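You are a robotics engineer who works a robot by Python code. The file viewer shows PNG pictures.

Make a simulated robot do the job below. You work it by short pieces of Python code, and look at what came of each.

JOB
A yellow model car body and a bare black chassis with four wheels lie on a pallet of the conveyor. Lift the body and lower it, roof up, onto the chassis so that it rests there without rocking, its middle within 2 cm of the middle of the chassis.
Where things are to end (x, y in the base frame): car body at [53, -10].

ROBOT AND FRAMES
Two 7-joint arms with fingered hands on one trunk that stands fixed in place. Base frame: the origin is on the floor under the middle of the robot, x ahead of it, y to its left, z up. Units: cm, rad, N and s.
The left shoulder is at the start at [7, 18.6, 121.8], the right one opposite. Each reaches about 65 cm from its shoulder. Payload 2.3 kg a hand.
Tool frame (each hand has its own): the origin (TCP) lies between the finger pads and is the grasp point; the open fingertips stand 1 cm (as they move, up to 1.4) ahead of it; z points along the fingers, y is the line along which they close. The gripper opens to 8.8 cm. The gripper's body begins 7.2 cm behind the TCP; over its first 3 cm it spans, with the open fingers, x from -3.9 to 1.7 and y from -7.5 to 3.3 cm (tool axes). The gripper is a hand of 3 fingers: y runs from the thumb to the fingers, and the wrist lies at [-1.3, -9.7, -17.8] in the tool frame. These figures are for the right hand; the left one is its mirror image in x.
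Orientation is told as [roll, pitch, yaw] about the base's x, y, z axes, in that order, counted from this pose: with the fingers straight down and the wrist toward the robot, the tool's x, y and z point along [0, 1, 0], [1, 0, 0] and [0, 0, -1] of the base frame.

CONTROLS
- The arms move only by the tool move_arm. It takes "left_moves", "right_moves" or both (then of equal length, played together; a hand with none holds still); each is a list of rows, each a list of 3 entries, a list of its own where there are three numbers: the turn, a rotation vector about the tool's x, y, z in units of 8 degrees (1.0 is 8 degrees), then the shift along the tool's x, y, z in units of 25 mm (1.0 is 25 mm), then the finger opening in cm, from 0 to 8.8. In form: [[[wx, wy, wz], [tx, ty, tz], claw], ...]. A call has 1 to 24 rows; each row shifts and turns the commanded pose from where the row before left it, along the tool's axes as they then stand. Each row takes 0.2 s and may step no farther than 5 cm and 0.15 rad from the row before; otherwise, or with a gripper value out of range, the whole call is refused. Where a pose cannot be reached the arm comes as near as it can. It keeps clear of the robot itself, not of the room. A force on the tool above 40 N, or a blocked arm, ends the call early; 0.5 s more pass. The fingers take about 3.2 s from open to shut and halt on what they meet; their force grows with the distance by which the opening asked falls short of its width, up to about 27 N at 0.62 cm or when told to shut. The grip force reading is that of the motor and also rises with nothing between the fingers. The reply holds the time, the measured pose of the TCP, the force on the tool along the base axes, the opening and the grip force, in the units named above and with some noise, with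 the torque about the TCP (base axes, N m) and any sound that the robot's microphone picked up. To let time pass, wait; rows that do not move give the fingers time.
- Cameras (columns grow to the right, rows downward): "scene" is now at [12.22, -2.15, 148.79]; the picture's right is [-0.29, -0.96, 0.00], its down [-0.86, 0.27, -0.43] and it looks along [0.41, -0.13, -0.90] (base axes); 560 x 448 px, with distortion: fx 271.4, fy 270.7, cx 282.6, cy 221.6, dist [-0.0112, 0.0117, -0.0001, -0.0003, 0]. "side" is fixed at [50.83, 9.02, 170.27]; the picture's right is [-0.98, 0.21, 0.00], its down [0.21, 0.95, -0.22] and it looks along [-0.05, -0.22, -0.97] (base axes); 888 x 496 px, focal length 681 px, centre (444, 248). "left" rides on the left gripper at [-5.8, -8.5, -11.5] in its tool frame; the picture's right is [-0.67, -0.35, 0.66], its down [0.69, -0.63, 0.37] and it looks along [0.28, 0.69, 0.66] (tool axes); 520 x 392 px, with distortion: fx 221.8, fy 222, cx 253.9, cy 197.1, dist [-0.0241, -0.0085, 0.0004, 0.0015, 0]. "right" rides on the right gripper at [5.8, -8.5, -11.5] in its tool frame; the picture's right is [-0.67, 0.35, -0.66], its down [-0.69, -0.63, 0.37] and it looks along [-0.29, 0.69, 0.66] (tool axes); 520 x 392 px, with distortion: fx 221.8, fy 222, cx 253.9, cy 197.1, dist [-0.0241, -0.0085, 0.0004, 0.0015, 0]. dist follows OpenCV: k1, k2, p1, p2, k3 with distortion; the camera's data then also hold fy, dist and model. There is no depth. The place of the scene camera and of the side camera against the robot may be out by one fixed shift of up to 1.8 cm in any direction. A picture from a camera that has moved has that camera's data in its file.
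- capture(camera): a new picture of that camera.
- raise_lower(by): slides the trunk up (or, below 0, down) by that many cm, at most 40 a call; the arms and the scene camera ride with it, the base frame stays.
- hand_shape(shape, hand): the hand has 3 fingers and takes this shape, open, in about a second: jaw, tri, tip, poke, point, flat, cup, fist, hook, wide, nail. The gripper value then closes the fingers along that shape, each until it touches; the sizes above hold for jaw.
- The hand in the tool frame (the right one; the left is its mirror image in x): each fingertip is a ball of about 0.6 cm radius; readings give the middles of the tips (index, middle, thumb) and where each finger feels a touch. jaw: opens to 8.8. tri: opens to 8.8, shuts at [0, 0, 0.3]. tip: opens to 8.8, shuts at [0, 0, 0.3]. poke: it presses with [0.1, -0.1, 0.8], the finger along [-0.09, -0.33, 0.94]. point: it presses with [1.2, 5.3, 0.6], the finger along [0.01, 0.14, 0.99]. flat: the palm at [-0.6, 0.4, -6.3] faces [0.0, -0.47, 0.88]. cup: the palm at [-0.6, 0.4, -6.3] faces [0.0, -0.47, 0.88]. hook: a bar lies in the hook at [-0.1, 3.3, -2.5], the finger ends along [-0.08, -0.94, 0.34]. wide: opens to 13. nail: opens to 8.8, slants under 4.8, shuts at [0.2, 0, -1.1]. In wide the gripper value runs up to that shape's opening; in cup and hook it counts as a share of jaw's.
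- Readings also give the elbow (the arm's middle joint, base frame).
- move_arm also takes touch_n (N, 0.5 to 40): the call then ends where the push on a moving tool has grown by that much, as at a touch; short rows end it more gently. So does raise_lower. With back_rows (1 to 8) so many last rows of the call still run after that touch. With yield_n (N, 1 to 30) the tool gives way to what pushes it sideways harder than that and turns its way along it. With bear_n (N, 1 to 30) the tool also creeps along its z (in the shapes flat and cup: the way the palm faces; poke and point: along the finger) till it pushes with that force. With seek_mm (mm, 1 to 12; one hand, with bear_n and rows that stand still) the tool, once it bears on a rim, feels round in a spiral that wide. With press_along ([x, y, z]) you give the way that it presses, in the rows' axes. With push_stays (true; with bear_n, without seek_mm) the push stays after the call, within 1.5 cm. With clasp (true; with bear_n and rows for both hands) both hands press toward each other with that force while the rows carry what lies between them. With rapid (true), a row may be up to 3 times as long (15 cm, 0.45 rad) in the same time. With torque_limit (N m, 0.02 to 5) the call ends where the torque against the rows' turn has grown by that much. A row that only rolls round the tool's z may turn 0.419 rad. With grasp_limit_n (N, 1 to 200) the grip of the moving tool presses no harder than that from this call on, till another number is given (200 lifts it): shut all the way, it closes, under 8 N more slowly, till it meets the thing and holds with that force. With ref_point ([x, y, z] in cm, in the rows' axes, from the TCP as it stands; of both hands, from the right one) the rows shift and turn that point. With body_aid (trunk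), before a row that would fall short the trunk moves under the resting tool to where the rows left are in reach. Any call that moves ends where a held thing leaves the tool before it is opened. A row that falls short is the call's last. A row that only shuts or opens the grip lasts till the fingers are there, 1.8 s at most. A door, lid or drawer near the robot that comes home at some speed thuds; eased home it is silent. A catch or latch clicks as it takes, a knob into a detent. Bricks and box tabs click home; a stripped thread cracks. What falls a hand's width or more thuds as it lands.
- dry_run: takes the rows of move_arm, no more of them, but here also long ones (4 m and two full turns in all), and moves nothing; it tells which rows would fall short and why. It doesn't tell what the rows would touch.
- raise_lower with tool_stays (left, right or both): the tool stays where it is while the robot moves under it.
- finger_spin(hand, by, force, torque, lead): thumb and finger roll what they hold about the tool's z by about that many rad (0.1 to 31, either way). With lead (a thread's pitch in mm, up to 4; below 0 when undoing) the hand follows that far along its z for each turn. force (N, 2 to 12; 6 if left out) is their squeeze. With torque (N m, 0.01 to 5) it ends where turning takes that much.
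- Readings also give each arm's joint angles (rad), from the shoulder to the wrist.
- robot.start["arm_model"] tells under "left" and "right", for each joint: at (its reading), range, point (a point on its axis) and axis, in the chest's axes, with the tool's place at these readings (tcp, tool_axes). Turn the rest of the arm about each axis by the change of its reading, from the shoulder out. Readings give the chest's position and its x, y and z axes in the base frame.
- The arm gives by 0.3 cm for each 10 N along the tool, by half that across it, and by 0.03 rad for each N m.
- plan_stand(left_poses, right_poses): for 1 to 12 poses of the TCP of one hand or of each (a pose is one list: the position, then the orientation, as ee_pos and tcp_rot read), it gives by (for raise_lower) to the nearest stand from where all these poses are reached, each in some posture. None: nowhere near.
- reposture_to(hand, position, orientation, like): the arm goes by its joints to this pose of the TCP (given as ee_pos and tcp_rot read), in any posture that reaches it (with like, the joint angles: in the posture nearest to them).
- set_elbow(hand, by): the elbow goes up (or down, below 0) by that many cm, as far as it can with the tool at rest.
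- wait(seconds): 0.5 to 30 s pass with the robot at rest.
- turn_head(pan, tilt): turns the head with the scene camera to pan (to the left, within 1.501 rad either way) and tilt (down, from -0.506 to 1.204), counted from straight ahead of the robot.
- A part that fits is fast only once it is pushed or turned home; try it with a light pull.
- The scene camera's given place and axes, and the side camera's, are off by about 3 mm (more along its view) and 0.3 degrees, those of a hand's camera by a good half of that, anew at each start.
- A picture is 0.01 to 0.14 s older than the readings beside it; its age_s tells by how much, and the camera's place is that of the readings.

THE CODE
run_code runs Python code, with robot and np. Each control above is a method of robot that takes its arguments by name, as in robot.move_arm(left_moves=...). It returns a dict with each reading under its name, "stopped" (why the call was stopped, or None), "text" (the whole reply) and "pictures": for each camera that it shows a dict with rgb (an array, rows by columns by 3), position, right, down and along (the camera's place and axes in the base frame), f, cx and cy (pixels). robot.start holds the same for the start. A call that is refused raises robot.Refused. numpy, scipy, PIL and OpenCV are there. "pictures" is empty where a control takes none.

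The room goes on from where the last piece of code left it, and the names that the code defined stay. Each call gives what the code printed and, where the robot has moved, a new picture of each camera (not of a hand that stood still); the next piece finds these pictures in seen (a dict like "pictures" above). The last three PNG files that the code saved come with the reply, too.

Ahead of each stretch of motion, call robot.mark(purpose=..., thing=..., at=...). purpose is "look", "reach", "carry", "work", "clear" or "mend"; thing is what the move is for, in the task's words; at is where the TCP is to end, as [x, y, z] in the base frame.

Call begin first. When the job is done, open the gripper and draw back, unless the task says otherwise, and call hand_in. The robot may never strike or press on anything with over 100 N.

Request:
begin()

```text
The code runs in /workdir/runs/start0.
time: 0.0
left_ee_pos: [39.65, 7.71, 104.21]
left_tcp_rot: [0.0, -0.001, 0.001]
left_ft_force: [0.2, 0.5, 1.0]
left_ft_torque: [-0.01, 0.0, 0.0]
left_finger_gap: 8.75
left_grip_force: 0.0
left_shape: jaw
left_fingertips: [[-0.51, 4.95, 0.14], [0.88, 5.02, 0.33], [-0.05, -4.96, 0.12]]
left_joint angles: [2.524, 0.023, 0.489, 2.182, 1.089, 0.538, -0.888]
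left_elbow: [22.06, 17.75, 139.48]
right_ee_pos: [37.6, -19.24, 110.01]
right_tcp_rot: [0.003, 0.0, 0.001]
right_ft_force: [-0.6, -0.1, -0.2]
right_ft_torque: [-0.02, -0.05, -0.01]
right_finger_gap: 8.76
right_grip_force: 0.0
right_shape: jaw
right_fingertips: [[0.47, 4.89, 0.28], [-0.92, 5.06, 0.25], [-0.02, -5.01, 0.12]]
right_joint angles: [2.946, 0.075, -0.058, 2.351, 0.099, 0.056, -0.194]
right_elbow: [13.64, -20.57, 143.31]
trunk travel left (down, up): [-77.6, 6.4]
chest position: [0.57, 0.02, 122.23]
chest axes: [[1.0, 0.0, -0.004], [0.0, 1.0, 0.0007], [0.004, -0.0007, 1.0]]
head pan, tilt: [-0.298, 1.122]
at 0 s; pictures: scene, right, left, side
```

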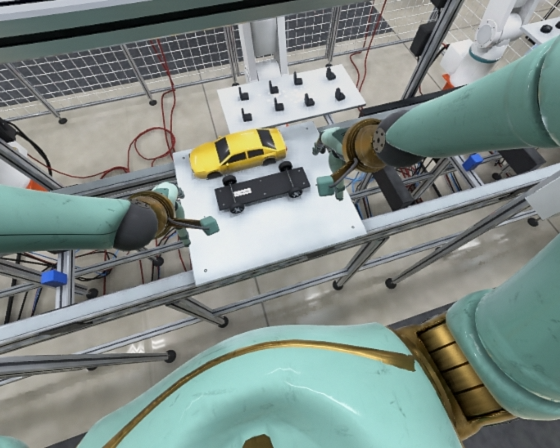

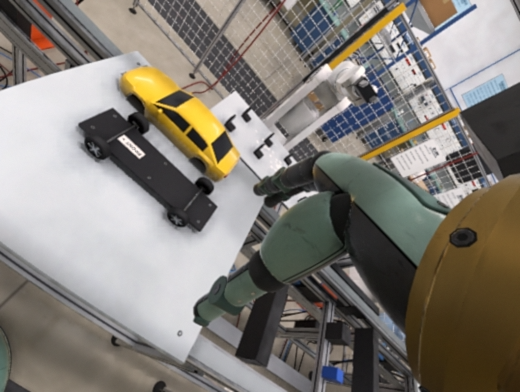

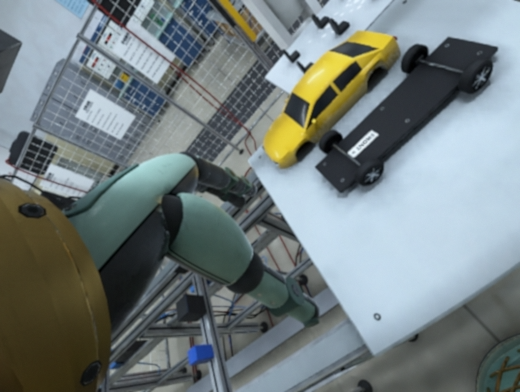

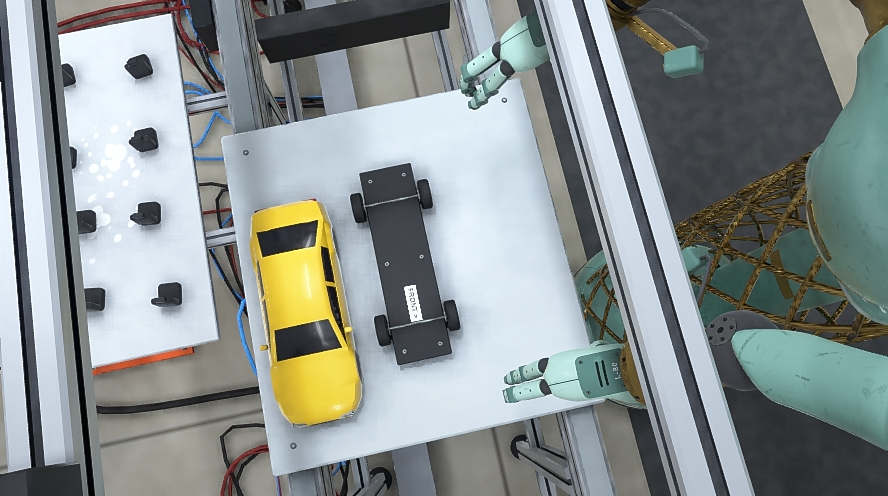

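```python
from PIL import Image
import cv2
P=robot.start['pictures']
for k,v in P.items():
    print(k,{a:(b if a!='rgb' else b.shape) for a,b in v.items()})
print([k for k in robot.start])
print(robot.start['arm_model'])
def crop(p,box,s,name):
    im=Image.fromarray(p['rgb']).crop(box)
    im=im.resize((im.width*s,im.height*s),Image.BICUBIC); im.save(name)
crop(P['side'],(220,140,500,450),4,'side.png')
crop(P['scene'],(170,110,340,230),7,'scene.png')
crop(P['left'],(240,10,520,220),4,'left.png')
```

```text
scene {'position': array([ 12.22,  -2.15, 148.79]), 'right': array([-2.942e-01, -9.558e-01,  5.000e-04]), 'down': array([-0.8629,  0.2654, -0.4302]), 'along': array([ 0.411 , -0.127 , -0.9027]), 'f': 271.4, 'cx': 282.6, 'cy': 221.6, 'fy': 270.7, 'dist': array([-0.0112,  0.0117, -0.0001, -0.0003,  0.    ]), 'model': 'radial', 'age_s': 0.054, 'rgb': (448, 560, 3)}
right {'position': array([ 29.06, -13.38, 121.57]), 'right': array([ 0.3493, -0.6701,  0.655 ]), 'down': array([-0.6305, -0.6851, -0.3647]), 'along': array([ 0.6932, -0.2855, -0.6618]), 'f': 221.8, 'cx': 253.9, 'cy': 197.1, 'fy': 222.0, 'dist': array([-0.0241, -0.0085,  0.0004,  0.0015,  0.    ]), 'model': 'radial', 'age_s': 0.04, 'rgb': (392, 520, 3)}
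left {'position': array([ 31.28,   1.85, 115.46]), 'right': array([-0.3493, -0.6697, -0.6553]), 'down': array([-0.63  ,  0.6855, -0.3649]), 'along': array([ 0.6936,  0.2854, -0.6614]), 'f': 221.8, 'cx': 253.9, 'cy': 197.1, 'fy': 222.0, 'dist': array([-0.0241, -0.0085,  0.0004,  0.0015,  0.    ]), 'model': 'radial', 'age_s': 0.024, 'rgb': (392, 520, 3)}
side {'position': array([ 50.83,   9.02, 170.27]), 'right': array([-0.9774,  0.2116,  0.    ]), 'down': array([ 0.2063,  0.9526, -0.2237]), 'along': array([-0.0473, -0.2186, -0.9747]), 'f': 681.4, 'cx': 444.0, 'cy': 248.0, 'age_s': 0.09, 'rgb': (496, 888, 3)}
['stopped', 'text', 'time', 'left_ee_pos', 'left_tcp_rot', 'left_ft_force', 'left_ft_torque', 'left_finger_gap', 'left_grip_force', 'left_shape', 'left_fingertips', 'left_joint angles', 'left_elbow', 'right_ee_pos', 'right_tcp_rot', 'right_ft_force', 'right_ft_torque', 'right_finger_gap', 'right_grip_force', 'right_shape', 'right_fingertips', 'right_joint angles', 'right_elbow', 'trunk travel left (down, up)', 'chest position', 'chest axes', 'head pan, tilt', 'pictures', 'arm_model']
{'left': {'at': [2.52287, 0.02339, 0.48904, 2.18131, 1.08909, 0.53756, -0.88837], 'range': [[-1.15192, 2.96706], [-0.40143, 2.56563], [-2.56563, 2.56563], [0.03491, 2.51327], [-2.86234, 2.86234], [-2.00713, 2.00713], [-3.00197, 3.00197]], 'point': [[6.52, 13.31, -0.41], [6.52, 18.68, -0.42], [10.48, 18.84, 5.19], [21.39, 18.15, 17.12], [25.23, 14.88, 12.07], [29.04, 9.15, -0.54], [32.38, 9.14, -4.91]], 'axis': [[0.0, -1.0, 0.0007], [-0.8169, 0.0004, 0.5767], [-0.5766, -0.024, -0.8167], [0.3718, 0.8824, -0.2884], [-0.2655, 0.3988, 0.8778], [0.6161, -0.6301, 0.4726], [-0.6077, 0.0015, 0.7941]], 'slides': [False, False, False, False, False, False, False], 'tcp': [38.86, 7.85, -18.25], 'tool_axes':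 [[0.0004, 1.0, -0.0015], [1.0, -0.0004, 0.0074], [0.0074, -0.0015, -1.0]]}, 'right': {'at': [2.94629, 0.07418, -0.05777, 2.35061, 0.09983, 0.05585, -0.19356], 'range': [[-1.15192, 2.96706], [-0.40143, 2.56563], [-2.56563, 2.56563], [0.03491, 2.51327], [-2.86234, 2.86234], [-2.00713, 2.00713], [-3.00197, 3.00197]], 'point': [[6.52, -13.14, -0.39], [6.52, -18.51, -0.39], [7.82, -19.01, 6.33], [13.11, -20.32, 21.57], [18.81, -20.46, 17.27], [26.9, -20.31, 5.4], [30.24, -20.31, 1.03]], 'axis': [[0.0, -1.0, 0.0007], [0.9817, -0.0001, -0.1902], [0.1897, -0.0735, 0.9791], [0.0708, 0.9956, 0.061], [0.5629, 0.0106, -0.8265], [-0.1525, -0.9814, -0.1165], [0.6073, -0.0001, -0.7945]], 'slides': [False, False, False, False, False, False, False], 'tcp': [36.71, -19.05, -12.32], 'tool_axes': [[-0.0003, 1.0, -0.0004], [1.0, 0.0003, 0.0069], [0.0069, -0.0004, -1.0]]}}
at 0 s; pictures: side.png, scene.png, left.png
```

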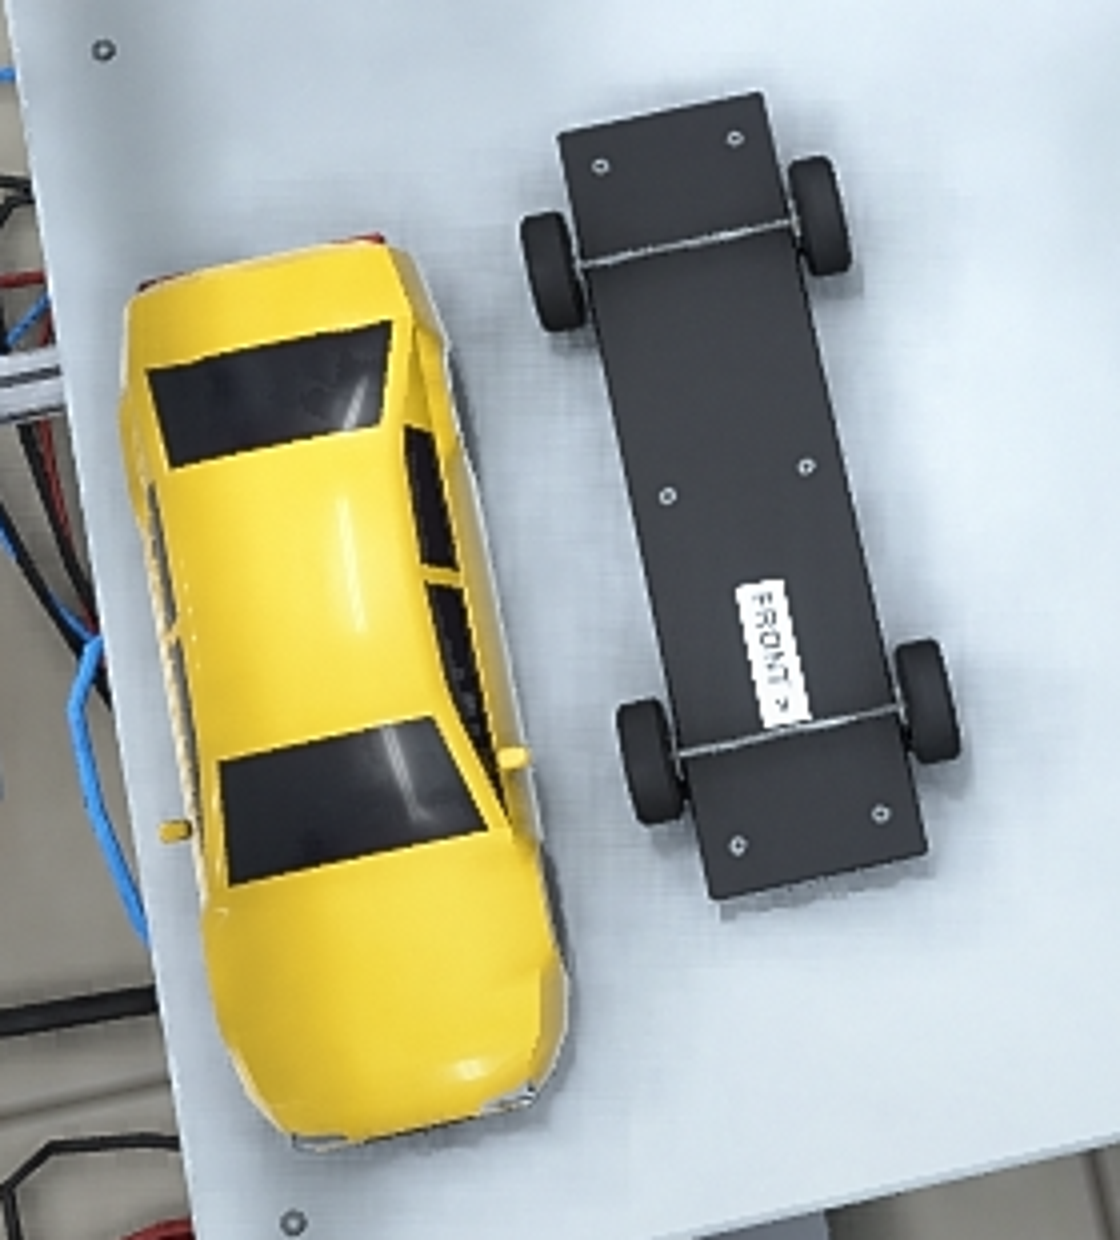

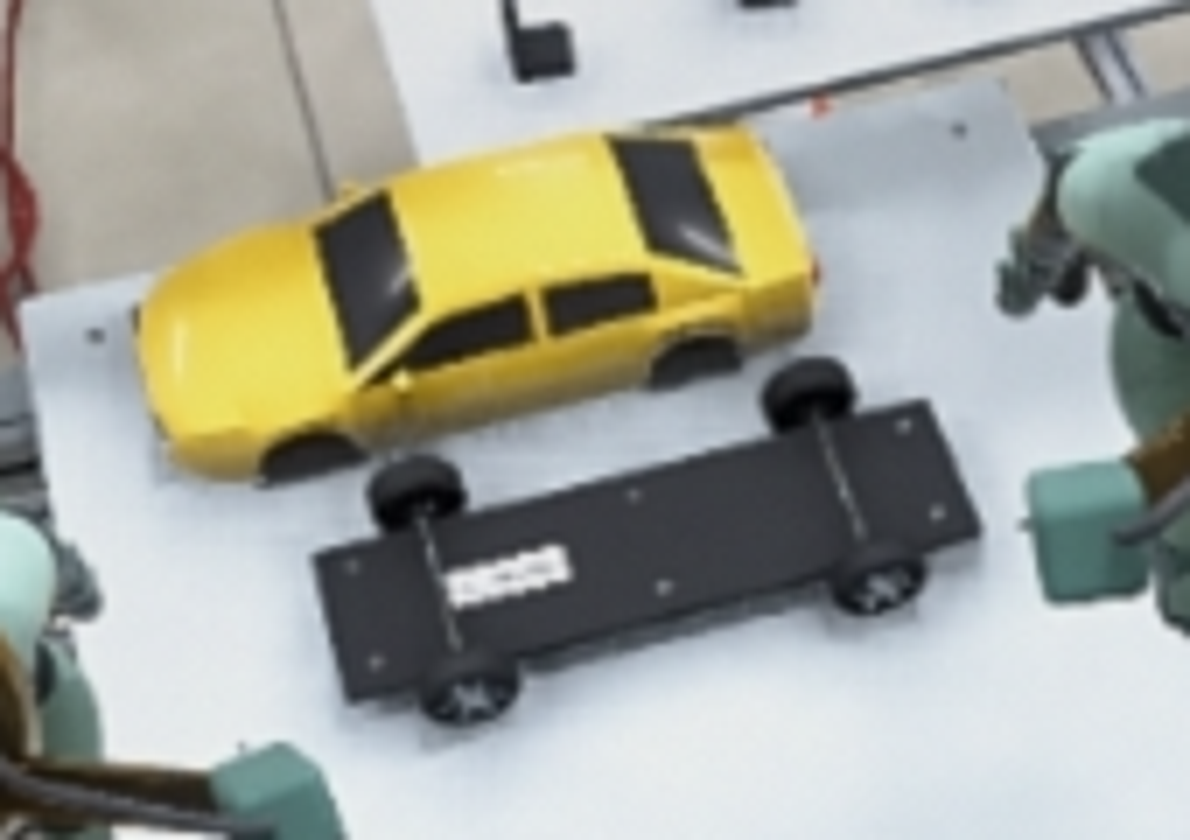

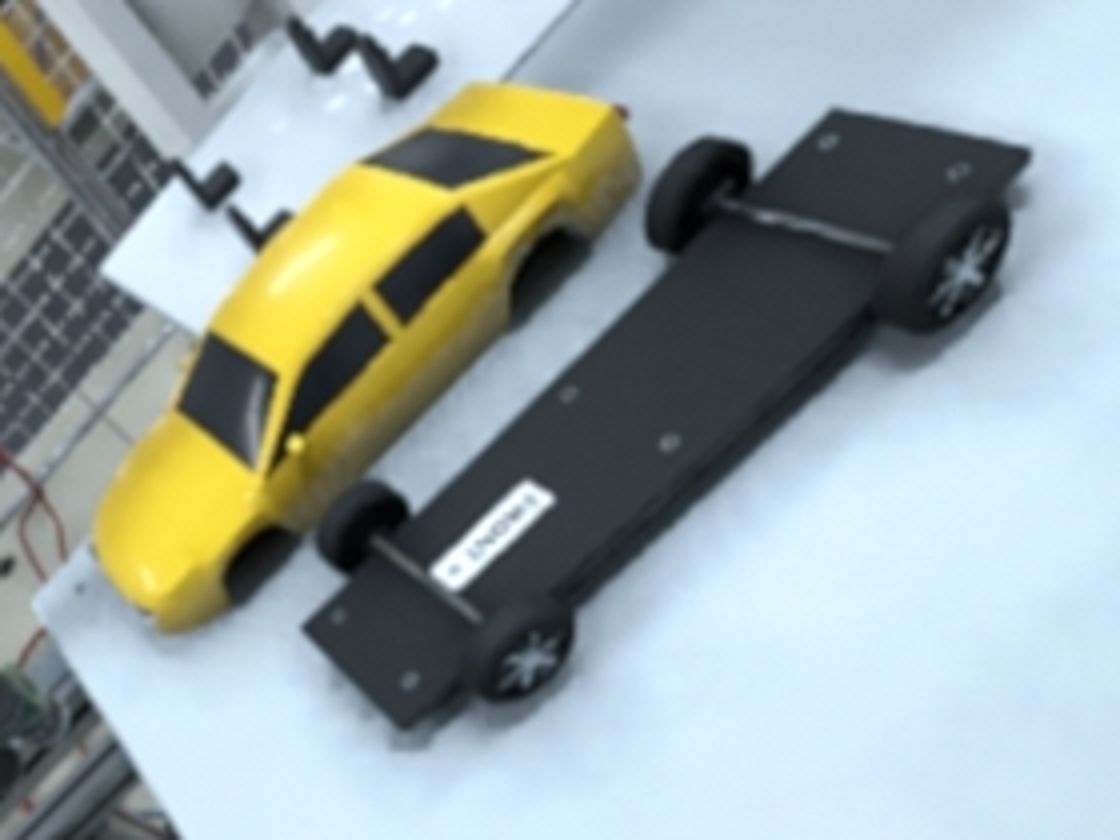

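```python
crop(P['right'],(60,50,260,250),6,'right.png')
crop(P['left'],(240,10,420,180),7,'left.png')
```

```text
at 0 s; pictures: right.png, left.png
```

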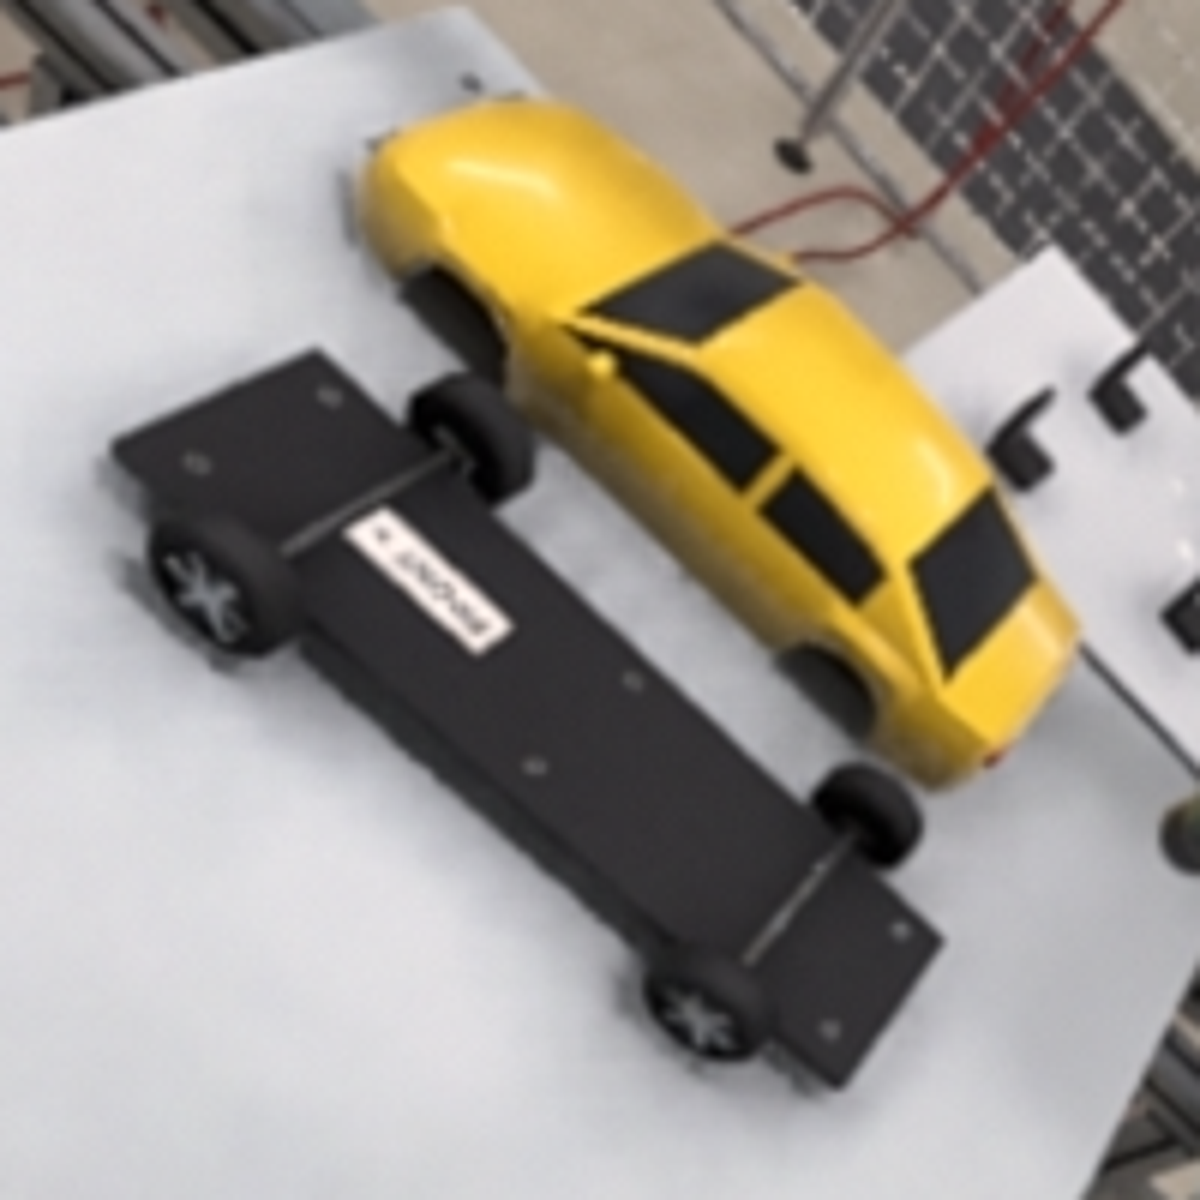

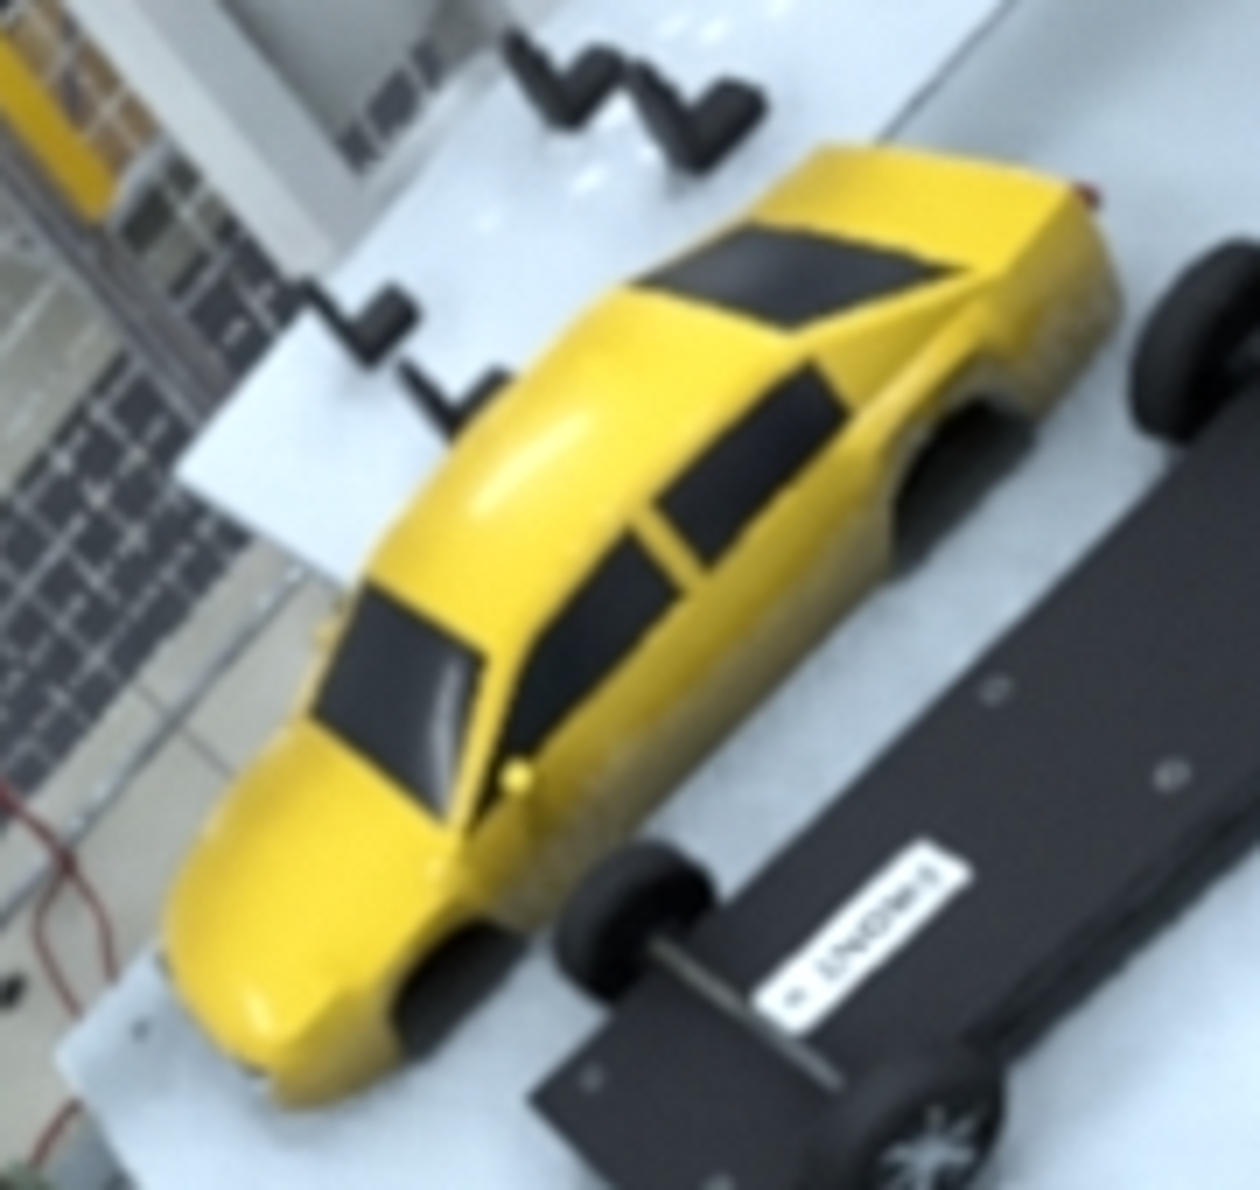

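```python
from scipy.optimize import least_squares
from scipy.spatial.transform import Rotation as Rot
def proj(p,X,dp=np.zeros(3),dr=np.zeros(3)):
    X=np.atleast_2d(X)
    R=np.array([p['right'],p['down'],p['along']])@Rot.from_rotvec(dr).as_matrix().T
    c=(X-(np.array(p['position'])+dp))@R.T
    x=c[:,0]/c[:,2];y=c[:,1]/c[:,2]
    if 'dist' in p:
        k1,k2,p1,p2,k3=p['dist'];r2=x*x+y*y
        d=1+k1*r2+k2*r2**2+k3*r2**3
        x,y=x*d+2*p1*x*y+p2*(r2+2*x*x), y*d+p1*(r2+2*y*y)+2*p2*x*y
    return np.stack([p['f']*x+p['cx'],p.get('fy',p['f'])*y+p['cy']],1)
def un(o,s): return lambda u,v:(o[0]+u/s-0.5,o[1]+v/s-0.5)
S=un((220,140),4);C=un((170,110),7);LA=un((240,10),4);LB=un((240,10),7);Rr=un((60,50),6)
obs={
'c_rf':dict(side=S(558,135),scene=C(927,398),left=LA(833,108),right=Rr(944,938)),
'c_rn':dict(side=S(762,92),scene=C(982,530),left=LA(1030,150)),
'c_ff':dict(side=S(711,899),scene=C(313,553),left=LA(302,628),right=Rr(317,347)),
'c_fn':dict(side=S(927,851),scene=C(348,700),left=LA(400,726),right=Rr(110,446)),
's_rf':dict(side=S(600,166),scene=C(904,427),left=LA(827,141),right=Rr(900,929)),
's_rn':dict(side=S(735,138),scene=C(937,513),left=LA(958,172),right=Rr(830,1028)),
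's_mf':dict(side=S(668,496),scene=C(633,494),left=LA(569,394),right=Rr(633,680)),
's_mn':dict(side=S(807,466),scene=C(664,587),left=LA(669,442),right=Rr(535,765)),
's_ff':dict(side=S(738,846),scene=C(354,566),left=LA(338,615),right=Rr(329,396)),
's_fn':dict(side=S(881,814),scene=C(376,662),left=LA(409,680),right=Rr(197,463)),
'w_tn':dict(side=S(432,716),scene=C(420,308),left=LB(487,658),right=Rr(697,343)),
'w_tf':dict(side=S(219,762),scene=C(386,189),left=LB(368,580),right=Rr(803,283)),
'w_bn':dict(side=S(487,829),scene=C(354,372),left=LB(446,826),right=Rr(577,309)),
'w_bf':dict(side=S(229,886),scene=C(315,232),left=LB(309,715),right=Rr(720,241)),
'r_tn':dict(side=S(380,423),scene=C(648,251),left=LB(792,331),right=Rr(910,562)),
'r_tf':dict(side=S(171,468),scene=C(607,138),left=LB(628,285),right=Rr(993,486)),
'r_bn':dict(side=S(392,321),scene=C(741,273),left=LB(968,268),right=Rr(946,684)),
'r_bf':dict(side=S(148,371),scene=C(692,141),left=LB(752,222),right=Rr(1036,577)),
'mir_n':dict(side=S(514,758),scene=C(402,380),left=LB(517,776),right=Rr(600,364)),
'b_rw_bf':dict(side=S(457,567),scene=C(550,336),left=LB(707,573),right=Rr(762,512)),
'b_rw_tf':dict(side=S(424,567),scene=C(541,289),left=LB(653,503),right=Rr(797,468)),
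'b_rw_br':dict(side=S(433,432),scene=C(657,309),left=LB(852,412),right=Rr(858,605)),
'b_rw_tr':dict(side=S(405,425),scene=C(650,272),left=LB(810,359),right=Rr(886,575)),
'arch_rf':dict(scene=C(648,391),left=LB(893,578),right=Rr(775,660)),
'arch_rr':dict(scene=C(744,368),left=LB(1037,432),right=Rr(866,745)),
'arch_ff':dict(scene=C(259,484),left=LB(405,1066),right=Rr(400,294)),
'arch_fr':dict(scene=C(367,459),left=LB(529,940)),
'hub_fn':dict(scene=C(472,698),left=LA(531,660),right=Rr(205,597)),
'hub_rn':dict(scene=C(881,589),left=LA(968,270),right=Rr(700,1020)),
'p_fl':dict(side=S(293,1222),scene=C(96,335),left=LB(141,1028),right=Rr(470,82)),
'p_fr':dict(side=S(104,49),scene=C(959,130)),
'p_nl':dict(scene=(205.3,270.3),left=(376.7,316.3)),
'p_nr':dict(side=(504,99.7),scene=(352.6,226.7),right=(179.7,332.7)),
}
names=list(obs);cams=['scene','side','left','right']
def res(v):
    cp=v[:24].reshape(4,6);sh=v[24:27];X=v[27:].reshape(-1,3);r=[]
    for i,n in enumerate(names):
        for c,uv in obs[n].items():
            j=cams.index(c)
            r+=list((proj(P[c],X[i],cp[j,:3]+(sh if j<2 else 0),cp[j,3:])[0]-uv)/0.5)
    for j in range(4):
        k=1 if j<2 else .6
        r+=list(cp[j,:3]/(0.35*k))+list(cp[j,3:]/(0.005*k))
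    r+=list(sh/1.0)
    return np.array(r)
v0=np.r_[np.zeros(27),np.tile([55,-5,90.],len(names))]
so=least_squares(res,v0,loss='soft_l1')
np.set_printoptions(precision=3,suppress=True)
cp=so.x[:24].reshape(4,6);sh=so.x[24:27];X=dict(zip(names,so.x[27:].reshape(-1,3)))
print(cp,sh,np.sqrt(np.mean(so.fun**2)))
for n in names:
    print(n,X[n],[np.round(proj(P[c],X[n],cp[cams.index(c),:3]+(sh if cams.index(c)<2 else 0),cp[cams.index(c),3:])[0]-uv,1).tolist() for c,uv in obs[n].items()])
```

```text
[[ 0.101 -0.157 -0.012 -0.001 -0.003 -0.003]
 [-0.038  0.053 -0.014  0.001  0.001  0.   ]
 [-0.072  0.143  0.061 -0.001  0.001  0.003]
 [ 0.048 -0.094 -0.05   0.    -0.001 -0.002]] [ 0.557 -1.092 -0.215] 0.4233238031994757
c_rf [ 55.763 -22.369  87.221] [[0.2, -0.2], [-0.2, -0.1], [-0.2, 0.2], [0.4, 0.2]]
c_rn [ 49.153 -22.343  87.286] [[-0.1, 0.3], [-0.1, 0.0], [0.2, -0.1]]
c_ff [55.735  2.319 87.168] [[0.1, -0.0], [-0.0, 0.2], [-0.5, 0.0], [0.2, 0.3]]
c_fn [49.102  2.292 87.242] [[0.0, -0.1], [-0.0, -0.1], [0.1, 0.4], [0.3, -0.2]]
s_rf [ 54.654 -20.949  87.47 ] [[0.1, 0.1], [-0.4, -0.5], [0.1, 0.2], [0.4, 0.1]]
s_rn [ 50.288 -20.978  87.39 ] [[0.0, 0.2], [0.2, 0.1], [0.0, -0.0], [0.1, -0.1]]
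s_mf [54.608 -9.992 87.456] [[0.1, 0.1], [-0.1, -0.0], [-0.1, -0.0], [0.1, 0.2]]
s_mn [ 50.222 -10.008  87.477] [[0.0, 0.1], [-0.1, -0.1], [0.0, -0.1], [0.0, 0.1]]
s_ff [54.635  0.956 87.398] [[-0.0, -0.1], [-0.2, -0.1], [0.1, 0.1], [0.0, -0.0]]
s_fn [50.236  0.934 87.404] [[-0.0, -0.0], [0.1, -0.0], [-0.1, 0.0], [-0.1, 0.0]]
w_tn [62.347 -4.132 91.623] [[0.1, 0.4], [0.1, -0.2], [0.1, -0.3], [-0.1, 0.2]]
w_tf [68.594 -4.163 91.421] [[0.1, 0.3], [0.3, 0.1], [-0.2, -0.1], [0.2, 0.2]]
w_bn [61.639 -0.903 89.649] [[-0.1, -0.2], [-0.4, 0.3], [-0.2, -0.2], [-0.3, 0.2]]
w_bf [69.333 -0.893 89.397] [[-0.1, -0.2], [-0.1, -0.2], [0.0, 0.1], [-0.3, -0.0]]
r_tn [ 62.339 -13.059  91.65 ] [[-0.0, -0.1], [0.1, 0.1], [-0.3, -0.1], [-0.3, 0.1]]
r_tf [ 68.618 -13.104  91.445] [[-0.1, -0.4], [0.2, 0.1], [-0.2, 0.2], [-0.3, -0.2]]
r_bn [ 61.708 -16.629  89.753] [[-0.1, -0.0], [0.3, 0.4], [0.0, 0.0], [0.1, -0.5]]
r_bf [ 69.242 -16.67   89.59 ] [[0.1, 0.1], [-0.0, 0.1], [-0.2, -0.0], [0.3, 0.3]]
mir_n [60.44  -2.703 90.044] [[-0.0, -0.0], [0.0, 0.1], [0.2, 0.1], [0.1, -0.3]]
b_rw_bf [61.138 -8.717 89.627] [[-0.1, 0.2], [0.3, 0.0], [0.1, -0.4], [-0.7, -0.1]]
b_rw_tf [61.828 -8.653 91.533] [[-0.1, -0.9], [-0.1, 0.2], [-0.1, 0.3], [-0.2, -0.3]]
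b_rw_br [ 61.074 -12.899  89.87 ] [[-0.0, 0.1], [-0.1, -0.1], [-0.0, -0.2], [-0.2, 0.2]]
b_rw_tr [ 61.686 -12.894  91.227] [[0.0, 0.4], [-0.1, 0.2], [0.1, -0.2], [0.3, 0.1]]
arch_rf [ 61.035 -12.202  85.264] [[-0.1, -0.6], [0.3, 0.1], [-0.0, -0.1]]
arch_rr [ 60.949 -16.374  85.436] [[0.1, -0.9], [0.1, 0.1], [-0.2, -0.1]]
arch_ff [61.492  3.929 84.775] [[0.1, -0.4], [0.4, 0.3], [0.1, -0.3]]
arch_fr [60.16  -0.467 86.276] [[-0.2, -0.1], [0.1, -0.0]]
hub_fn [47.409 -2.078 87.79 ] [[0.1, 0.3], [-0.0, -0.0], [0.1, -0.1]]
hub_rn [ 47.422 -17.803  87.806] [[0.4, 0.1], [-0.3, -0.2], [-0.4, 0.2]]
p_fl [69.798  8.917 85.909] [[0.1, 0.1], [0.1, 0.1], [0.2, 0.0], [0.3, -0.2]]
p_fr [ 69.791 -28.799  86.081] [[-0.0, -0.0], [-0.1, 0.0]]
p_nl [34.91   8.888 85.56 ] [[-0.0, 0.0], [0.0, -0.0]]
p_nr [ 35.024 -29.034  85.652] [[-0.0, -0.2], [-0.0, 0.1], [-0.1, -0.1]]
at 0 s; pictures: none, as the robot has not moved
```

```python
AM=robot.start['arm_model']
R0=np.array([[0,1,0],[1,0,0],[0,0,-1.]]).T
def Rof(rpy): return Rot.from_euler('xyz',rpy).as_matrix()@R0
def rpyof(R): return Rot.from_matrix(R@R0.T).as_euler('xyz')
def fk(hand,q):
    m=AM[hand];R=np.eye(3);t=np.zeros(3);pts=[]
    for i in range(7):
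        a=np.array(m['axis'][i]);a=a/np.linalg.norm(a);p=np.array(m['point'][i])
        pts.append(R@p+t)
        Ri=Rot.from_rotvec(a*(q[i]-m['at'][i])).as_matrix()
        t=t+R@(p-Ri@p);R=R@Ri
    return R@np.array(m['tcp'])+t,R@np.array(m['tool_axes']).T,np.array(pts)
q=np.array(AM['right']['at'])
for e in [0.035,0.1,0.2,0.3,0.4,0.5,0.6,0.7,0.8,1.0,2.51]:
    q[3]=e;_,_,pts=fk('right',q);print(e,np.linalg.norm(pts[5]-pts[1]))
for x in [65.5,64.5]:
  for roll in [0,15,30]:
    for t in [0,10,15,20,25,30]:
        R=Rot.from_euler('x',np.radians(roll)).as_matrix()
        R=Rot.from_euler('y',-np.radians(t)).as_matrix()@R@R0
        r=robot.plan_stand(right_poses=[[x,-6.5,88.0,*rpyof(R)]])
        print(x,roll,t,np.array([x,-6.5,88])+R@np.array([-1.3,-9.7,-17.8]),r['text'][:150].replace('\n',' | '))
```

```text
0.035 44.084074739335676
0.1 44.18531686987173
0.2 44.25007040962493
0.3 44.20439435550617
0.4 44.04840341015389
0.5 43.782489318061934
0.6 43.40731993802039
0.7 42.92383766506081
0.8 42.333257211084096
1.0 40.83700450075163
2.51 18.118650707430945
65.5 0 0 [ 55.8  -7.8 105.8] by: None
65.5 0 10 [ 52.856  -7.8   103.845] by: None
65.5 0 15 [ 51.524  -7.8   102.683] by: None
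65.5 0 20 [ 50.297  -7.8   101.409] by: None
65.5 0 25 [ 49.186  -7.8   100.033] by: None
65.5 0 30 [48.2   -7.8   98.565] by: None
65.5 15 0 [ 55.8   -12.363 104.857] by: None
65.5 15 10 [ 53.02  -12.363 102.917] by: None
65.5 15 15 [ 51.768 -12.363 101.772] by: None
65.5 15 20 [ 50.62  -12.363 100.523] by: None
65.5 15 25 [ 49.585 -12.363  99.178] by: None
65.5 15 30 [ 48.671 -12.363  97.749] by: None
65.5 30 0 [ 55.8   -16.526 102.765] by: None
65.5 30 10 [ 53.383 -16.526 100.857] by: None
65.5 30 15 [ 52.309 -16.526  99.752] by: None
65.5 30 20 [ 51.335 -16.526  98.557] by: None
65.5 30 25 [ 50.469 -16.526  97.282] by: None
65.5 30 30 [ 49.717 -16.526  95.937] by: None
64.5 0 0 [ 54.8  -7.8 105.8] by: None
64.5 0 10 [ 51.856  -7.8   103.845] by: None
64.5 0 15 [ 50.524  -7.8   102.683] by: None
64.5 0 20 [ 49.297  -7.8   101.409] by: None
64.5 0 25 [ 48.186  -7.8   100.033] by: None
64.5 0 30 [47.2   -7.8   98.565] by: -20.0
64.5 15 0 [ 54.8   -12.363 104.857] by: None
64.5 15 10 [ 52.02  -12.363 102.917] by: None
64.5 15 15 [ 50.768 -12.363 101.772] by: None
64.5 15 20 [ 49.62  -12.363 100.523] by: None
64.5 15 25 [ 48.585 -12.363  99.178] by: None
64.5 15 30 [ 47.671 -12.363  97.749] by: -20.0
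64.5 30 0 [ 54.8   -16.526 102.765] by: None
64.5 30 10 [ 52.383 -16.526 100.857] by: None
64.5 30 15 [ 51.309 -16.526  99.752] by: None
64.5 30 20 [ 50.335 -16.526  98.557] by: None
64.5 30 25 [ 49.469 -16.526  97.282] by: None
64.5 30 30 [ 48.717 -16.526  95.937] by: -30.0
at 0 s; pictures: scene, side
```

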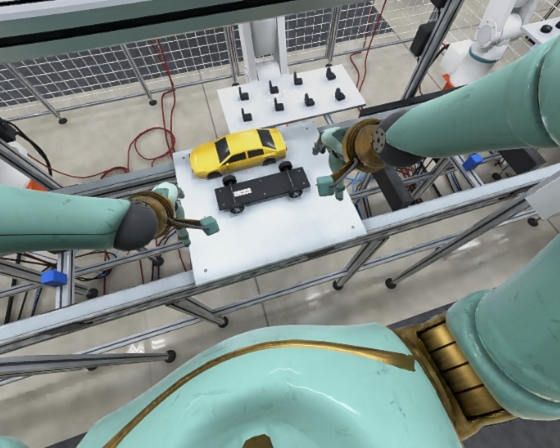

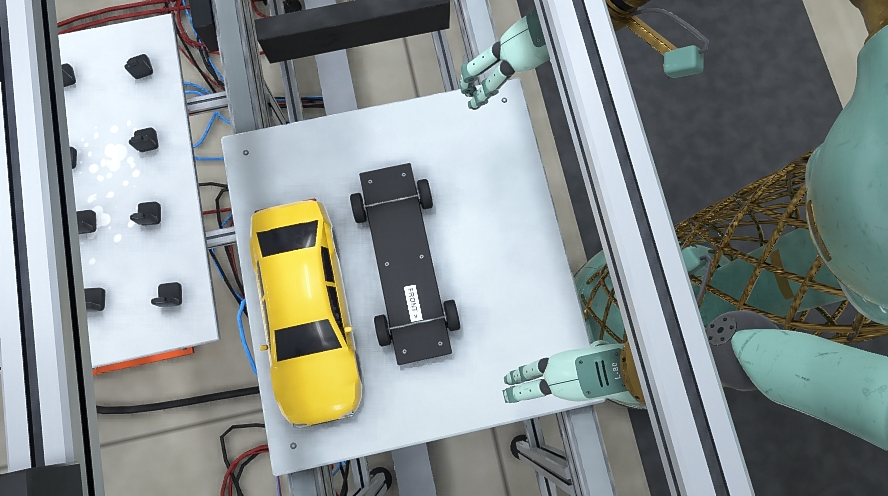

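```python
def rows_from(p0,Ra,poses,claws):
    rows=[];p=np.array(p0,float);R=Ra
    for (p1,R1),c in zip(poses,claws):
        w=Rot.from_matrix(R.T@R1).as_rotvec()/np.radians(8)
        t=R.T@(np.array(p1)-p)/2.5
        rows.append([w.tolist(),t.tolist(),float(c)]);p=np.array(p1,float);R=R1
    return rows
def Rg(t,roll=0,yaw=0):
    return Rot.from_euler('z',np.radians(yaw)).as_matrix()@Rot.from_euler('y',-np.radians(t)).as_matrix()@Rot.from_euler('x',np.radians(roll)).as_matrix()@R0
st=robot.start
p0=np.array(st['right_ee_pos']);Ra=Rof(st['right_tcp_rot'])
shd=np.array([7.09,-18.49,121.85])
for x in [65.5,64.5]:
  for roll in [0,15,30]:
    for t in [15,20,25]:
        R=Rg(t,roll);w=np.array([x,-6.5,88])+R@np.array([-1.3,-9.7,-17.8])
        dz=shd[2]-w[2]
        r=robot.dry_run(right_moves=rows_from(p0,Ra,[([x,-6.5,88+dz],R)],[8.8]))
        print(x,roll,t,round(dz,1),np.linalg.norm((w-shd)[:2]).round(2),r['text'][:400].replace('\n',' | '))
```

```text
65.5 0 15 19.2 45.7 right hand would fall short: row 1 (row 1: the arm is stretched; short by 1.5 cm and 0.017 rad; no clear posture reaches the last pose from here; with body_aid the robot looks for a place from which the rows are in reach) | right fingertips at the last pose, as now bent (base frame): [[70.1, -5.9, 108.2], [70.2, -7.3, 108.1], [60.5, -6.4, 105.7]]
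65.5 0 20 20.4 44.51 every row is in reach | right fingertips at the last pose, as now bent (base frame): [[70.0, -5.9, 109.8], [70.1, -7.3, 109.8], [60.7, -6.4, 106.5]]
65.5 0 25 21.8 43.43 every row is in reach | right fingertips at the last pose, as now bent (base frame): [[69.9, -5.9, 111.6], [70.0, -7.3, 111.6], [60.9, -6.4, 107.5]]
65.5 15 15 20.1 45.1 right hand would fall short: row 1 (row 1: the arm is stretched; short by 0.8 cm and 0.0 rad; no clear posture reaches the last pose from here; it does with the tool turned by [0.035, -0.506, -0.122] rad about the base axes; with body_aid the robot looks for a place from which the rows are in reach) | right fingertips at the last pose, as now bent (base frame): [[70.1, -5.9, 109.2], [70.3, -7.2, 108
65.5 15 20 21.3 43.96 every row is in reach | right fingertips at the last pose, as now bent (base frame): [[70.0, -5.9, 110.9], [70.2, -7.2, 110.5], [60.7, -6.4, 107.4]]
65.5 15 25 22.7 42.93 every row is in reach | right fingertips at the last pose, as now bent (base frame): [[69.8, -5.9, 112.6], [70.1, -7.2, 112.2], [60.9, -6.4, 108.4]]
65.5 30 15 22.1 45.26 right hand would fall short: row 1 (row 1: the arm is stretched; short by 0.9 cm and 0.017 rad; no clear posture reaches the last pose from here; it does with the tool turned by [0.07, -0.454, -0.244] rad about the base axes; with body_aid the robot looks for a place from which the rows are in reach) | right fingertips at the last pose, as now bent (base frame): [[70.1, -5.9, 111.4], [70.4, -7.0, 11
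65.5 30 20 23.3 44.29 every row is in reach | right fingertips at the last pose, as now bent (base frame): [[69.9, -5.9, 113.0], [70.3, -7.0, 112.2], [60.7, -6.3, 109.4]]
65.5 30 25 24.6 43.42 every row is in reach | right fingertips at the last pose, as now bent (base frame): [[69.8, -5.9, 114.6], [70.2, -7.0, 114.0], [60.8, -6.3, 110.3]]
64.5 0 15 19.2 44.73 every row is in reach | right fingertips at the last pose, as now bent (base frame): [[69.1, -5.9, 108.2], [69.2, -7.3, 108.1], [59.5, -6.4, 105.7]]
64.5 0 20 20.4 43.54 every row is in reach | right fingertips at the last pose, as now bent (base frame): [[69.0, -5.9, 109.8], [69.1, -7.3, 109.8], [59.7, -6.4, 106.5]]
64.5 0 25 21.8 42.46 every row is in reach | right fingertips at the last pose, as now bent (base frame): [[68.9, -5.9, 111.6], [69.0, -7.3, 111.6], [59.9, -6.4, 107.5]]
64.5 15 15 20.1 44.11 every row is in reach | right fingertips at the last pose, as now bent (base frame): [[69.1, -5.9, 109.2], [69.3, -7.2, 108.8], [59.5, -6.4, 106.6]]
64.5 15 20 21.3 42.97 every row is in reach | right fingertips at the last pose, as now bent (base frame): [[69.0, -5.9, 110.9], [69.2, -7.2, 110.5], [59.7, -6.4, 107.4]]
64.5 15 25 22.7 41.94 every row is in reach | right fingertips at the last pose, as now bent (base frame): [[68.8, -5.9, 112.6], [69.1, -7.2, 112.2], [59.9, -6.4, 108.4]]
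64.5 30 15 22.1 44.26 every row is in reach | right fingertips at the last pose, as now bent (base frame): [[69.1, -5.9, 111.4], [69.4, -7.0, 110.6], [59.5, -6.4, 108.6]]
64.5 30 20 23.3 43.29 every row is in reach | right fingertips at the last pose, as now bent (base frame): [[68.9, -5.9, 113.0], [69.3, -7.0, 112.2], [59.7, -6.3, 109.4]]
64.5 30 25 24.6 42.42 every row is in reach | right fingertips at the last pose, as now bent (base frame): [[68.8, -5.9, 114.6], [69.2, -7.0, 114.0], [59.8, -6.3, 110.3]]
at 0 s; pictures: scene, side
```

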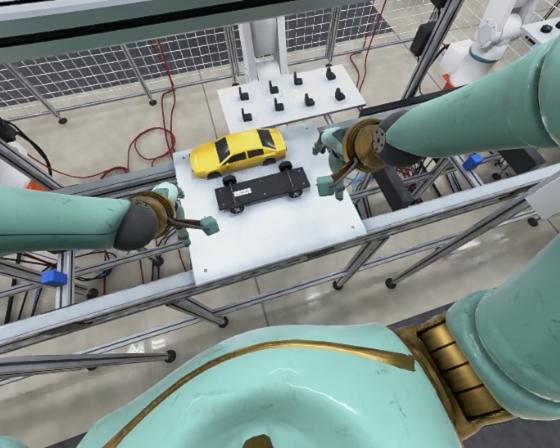

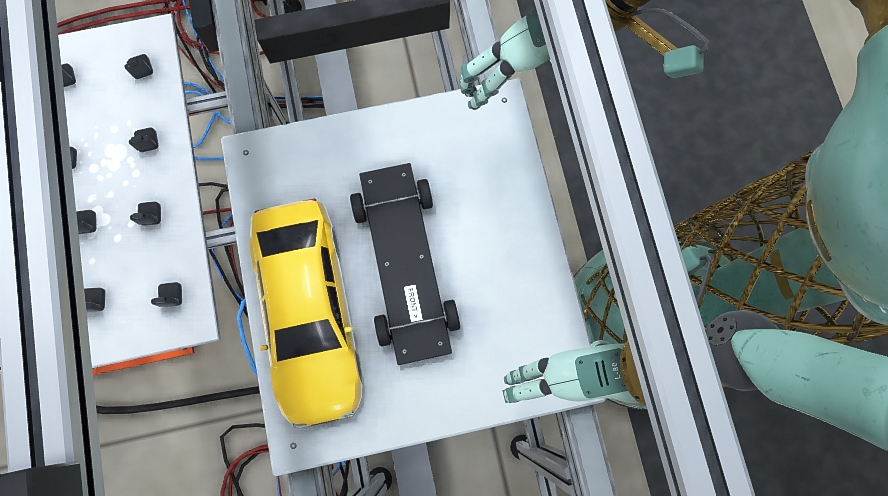

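```python
def fix(p,c):
    j=cams.index(c);q=dict(p)
    if j<2:
        dp=cp[j,:3]+sh;dR=Rot.from_rotvec(cp[j,3:]).as_matrix()
    else:
        A0=np.array([P[c]['right'],P[c]['down'],P[c]['along']]).T;A1=np.array([p['right'],p['down'],p['along']]).T
        T=A1@A0.T;dp=T@cp[j,:3];dR=Rot.from_rotvec(T@cp[j,3:]).as_matrix()
    q['position']=np.array(p['position'])+dp
    for k in ['right','down','along']: q[k]=dR@np.array(p[k])
    return q
F={c:fix(P[c],c) for c in cams}
def ortho(p,plane,val,ar,br,s=36,grid=True):
    a=np.arange(ar[0],ar[1],np.sign(ar[1]-ar[0])/s);b=np.arange(br[0],br[1],np.sign(br[1]-br[0])/s)
    A,B=np.meshgrid(a,b);V=np.full_like(A,val)
    W={'x':np.stack([V,A,B],-1),'z':np.stack([B,A,V],-1),'y':np.stack([A,V,B],-1)}[plane]
    uv=proj(p,W.reshape(-1,3)).reshape(A.shape+(2,)).astype(np.float32)
    im=cv2.remap(np.ascontiguousarray(p['rgb']),uv[...,0],uv[...,1],cv2.INTER_CUBIC)
    if grid:
        for k in range(int(np.ceil(min(ar))),int(max(ar))+1):
            u=int(round(abs(k-ar[0])*s))
            if k%2==0: cv2.putText(im,str(k),(u-8,12),0,0.42,(255,0,0),1)
            for m in range(int(np.ceil(min(br))),int(max(br))+1):
                v=int(round(abs(m-br[0])*s));cv2.circle(im,(u,v),1,(255,0,0) if k%2==0 and m%2==0 else (0,160,255),-1)
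        for m in range(int(np.ceil(min(br))),int(max(br))+1):
            if m%2==0: cv2.putText(im,str(m),(0,int(round(abs(m-br[0])*s))+4),0,0.42,(255,0,0),1)
    return im
Image.fromarray(np.vstack([ortho(F[c],'x',60.6,(10,-23),(94,84)) for c in ['scene','left','right']])).save('o1.png')
Image.fromarray(ortho(F['side'],'z',88.0,(10,-25),(73,45))).save('o2.png')
```

```text
at 0 s; pictures: o1.png, o2.png
```

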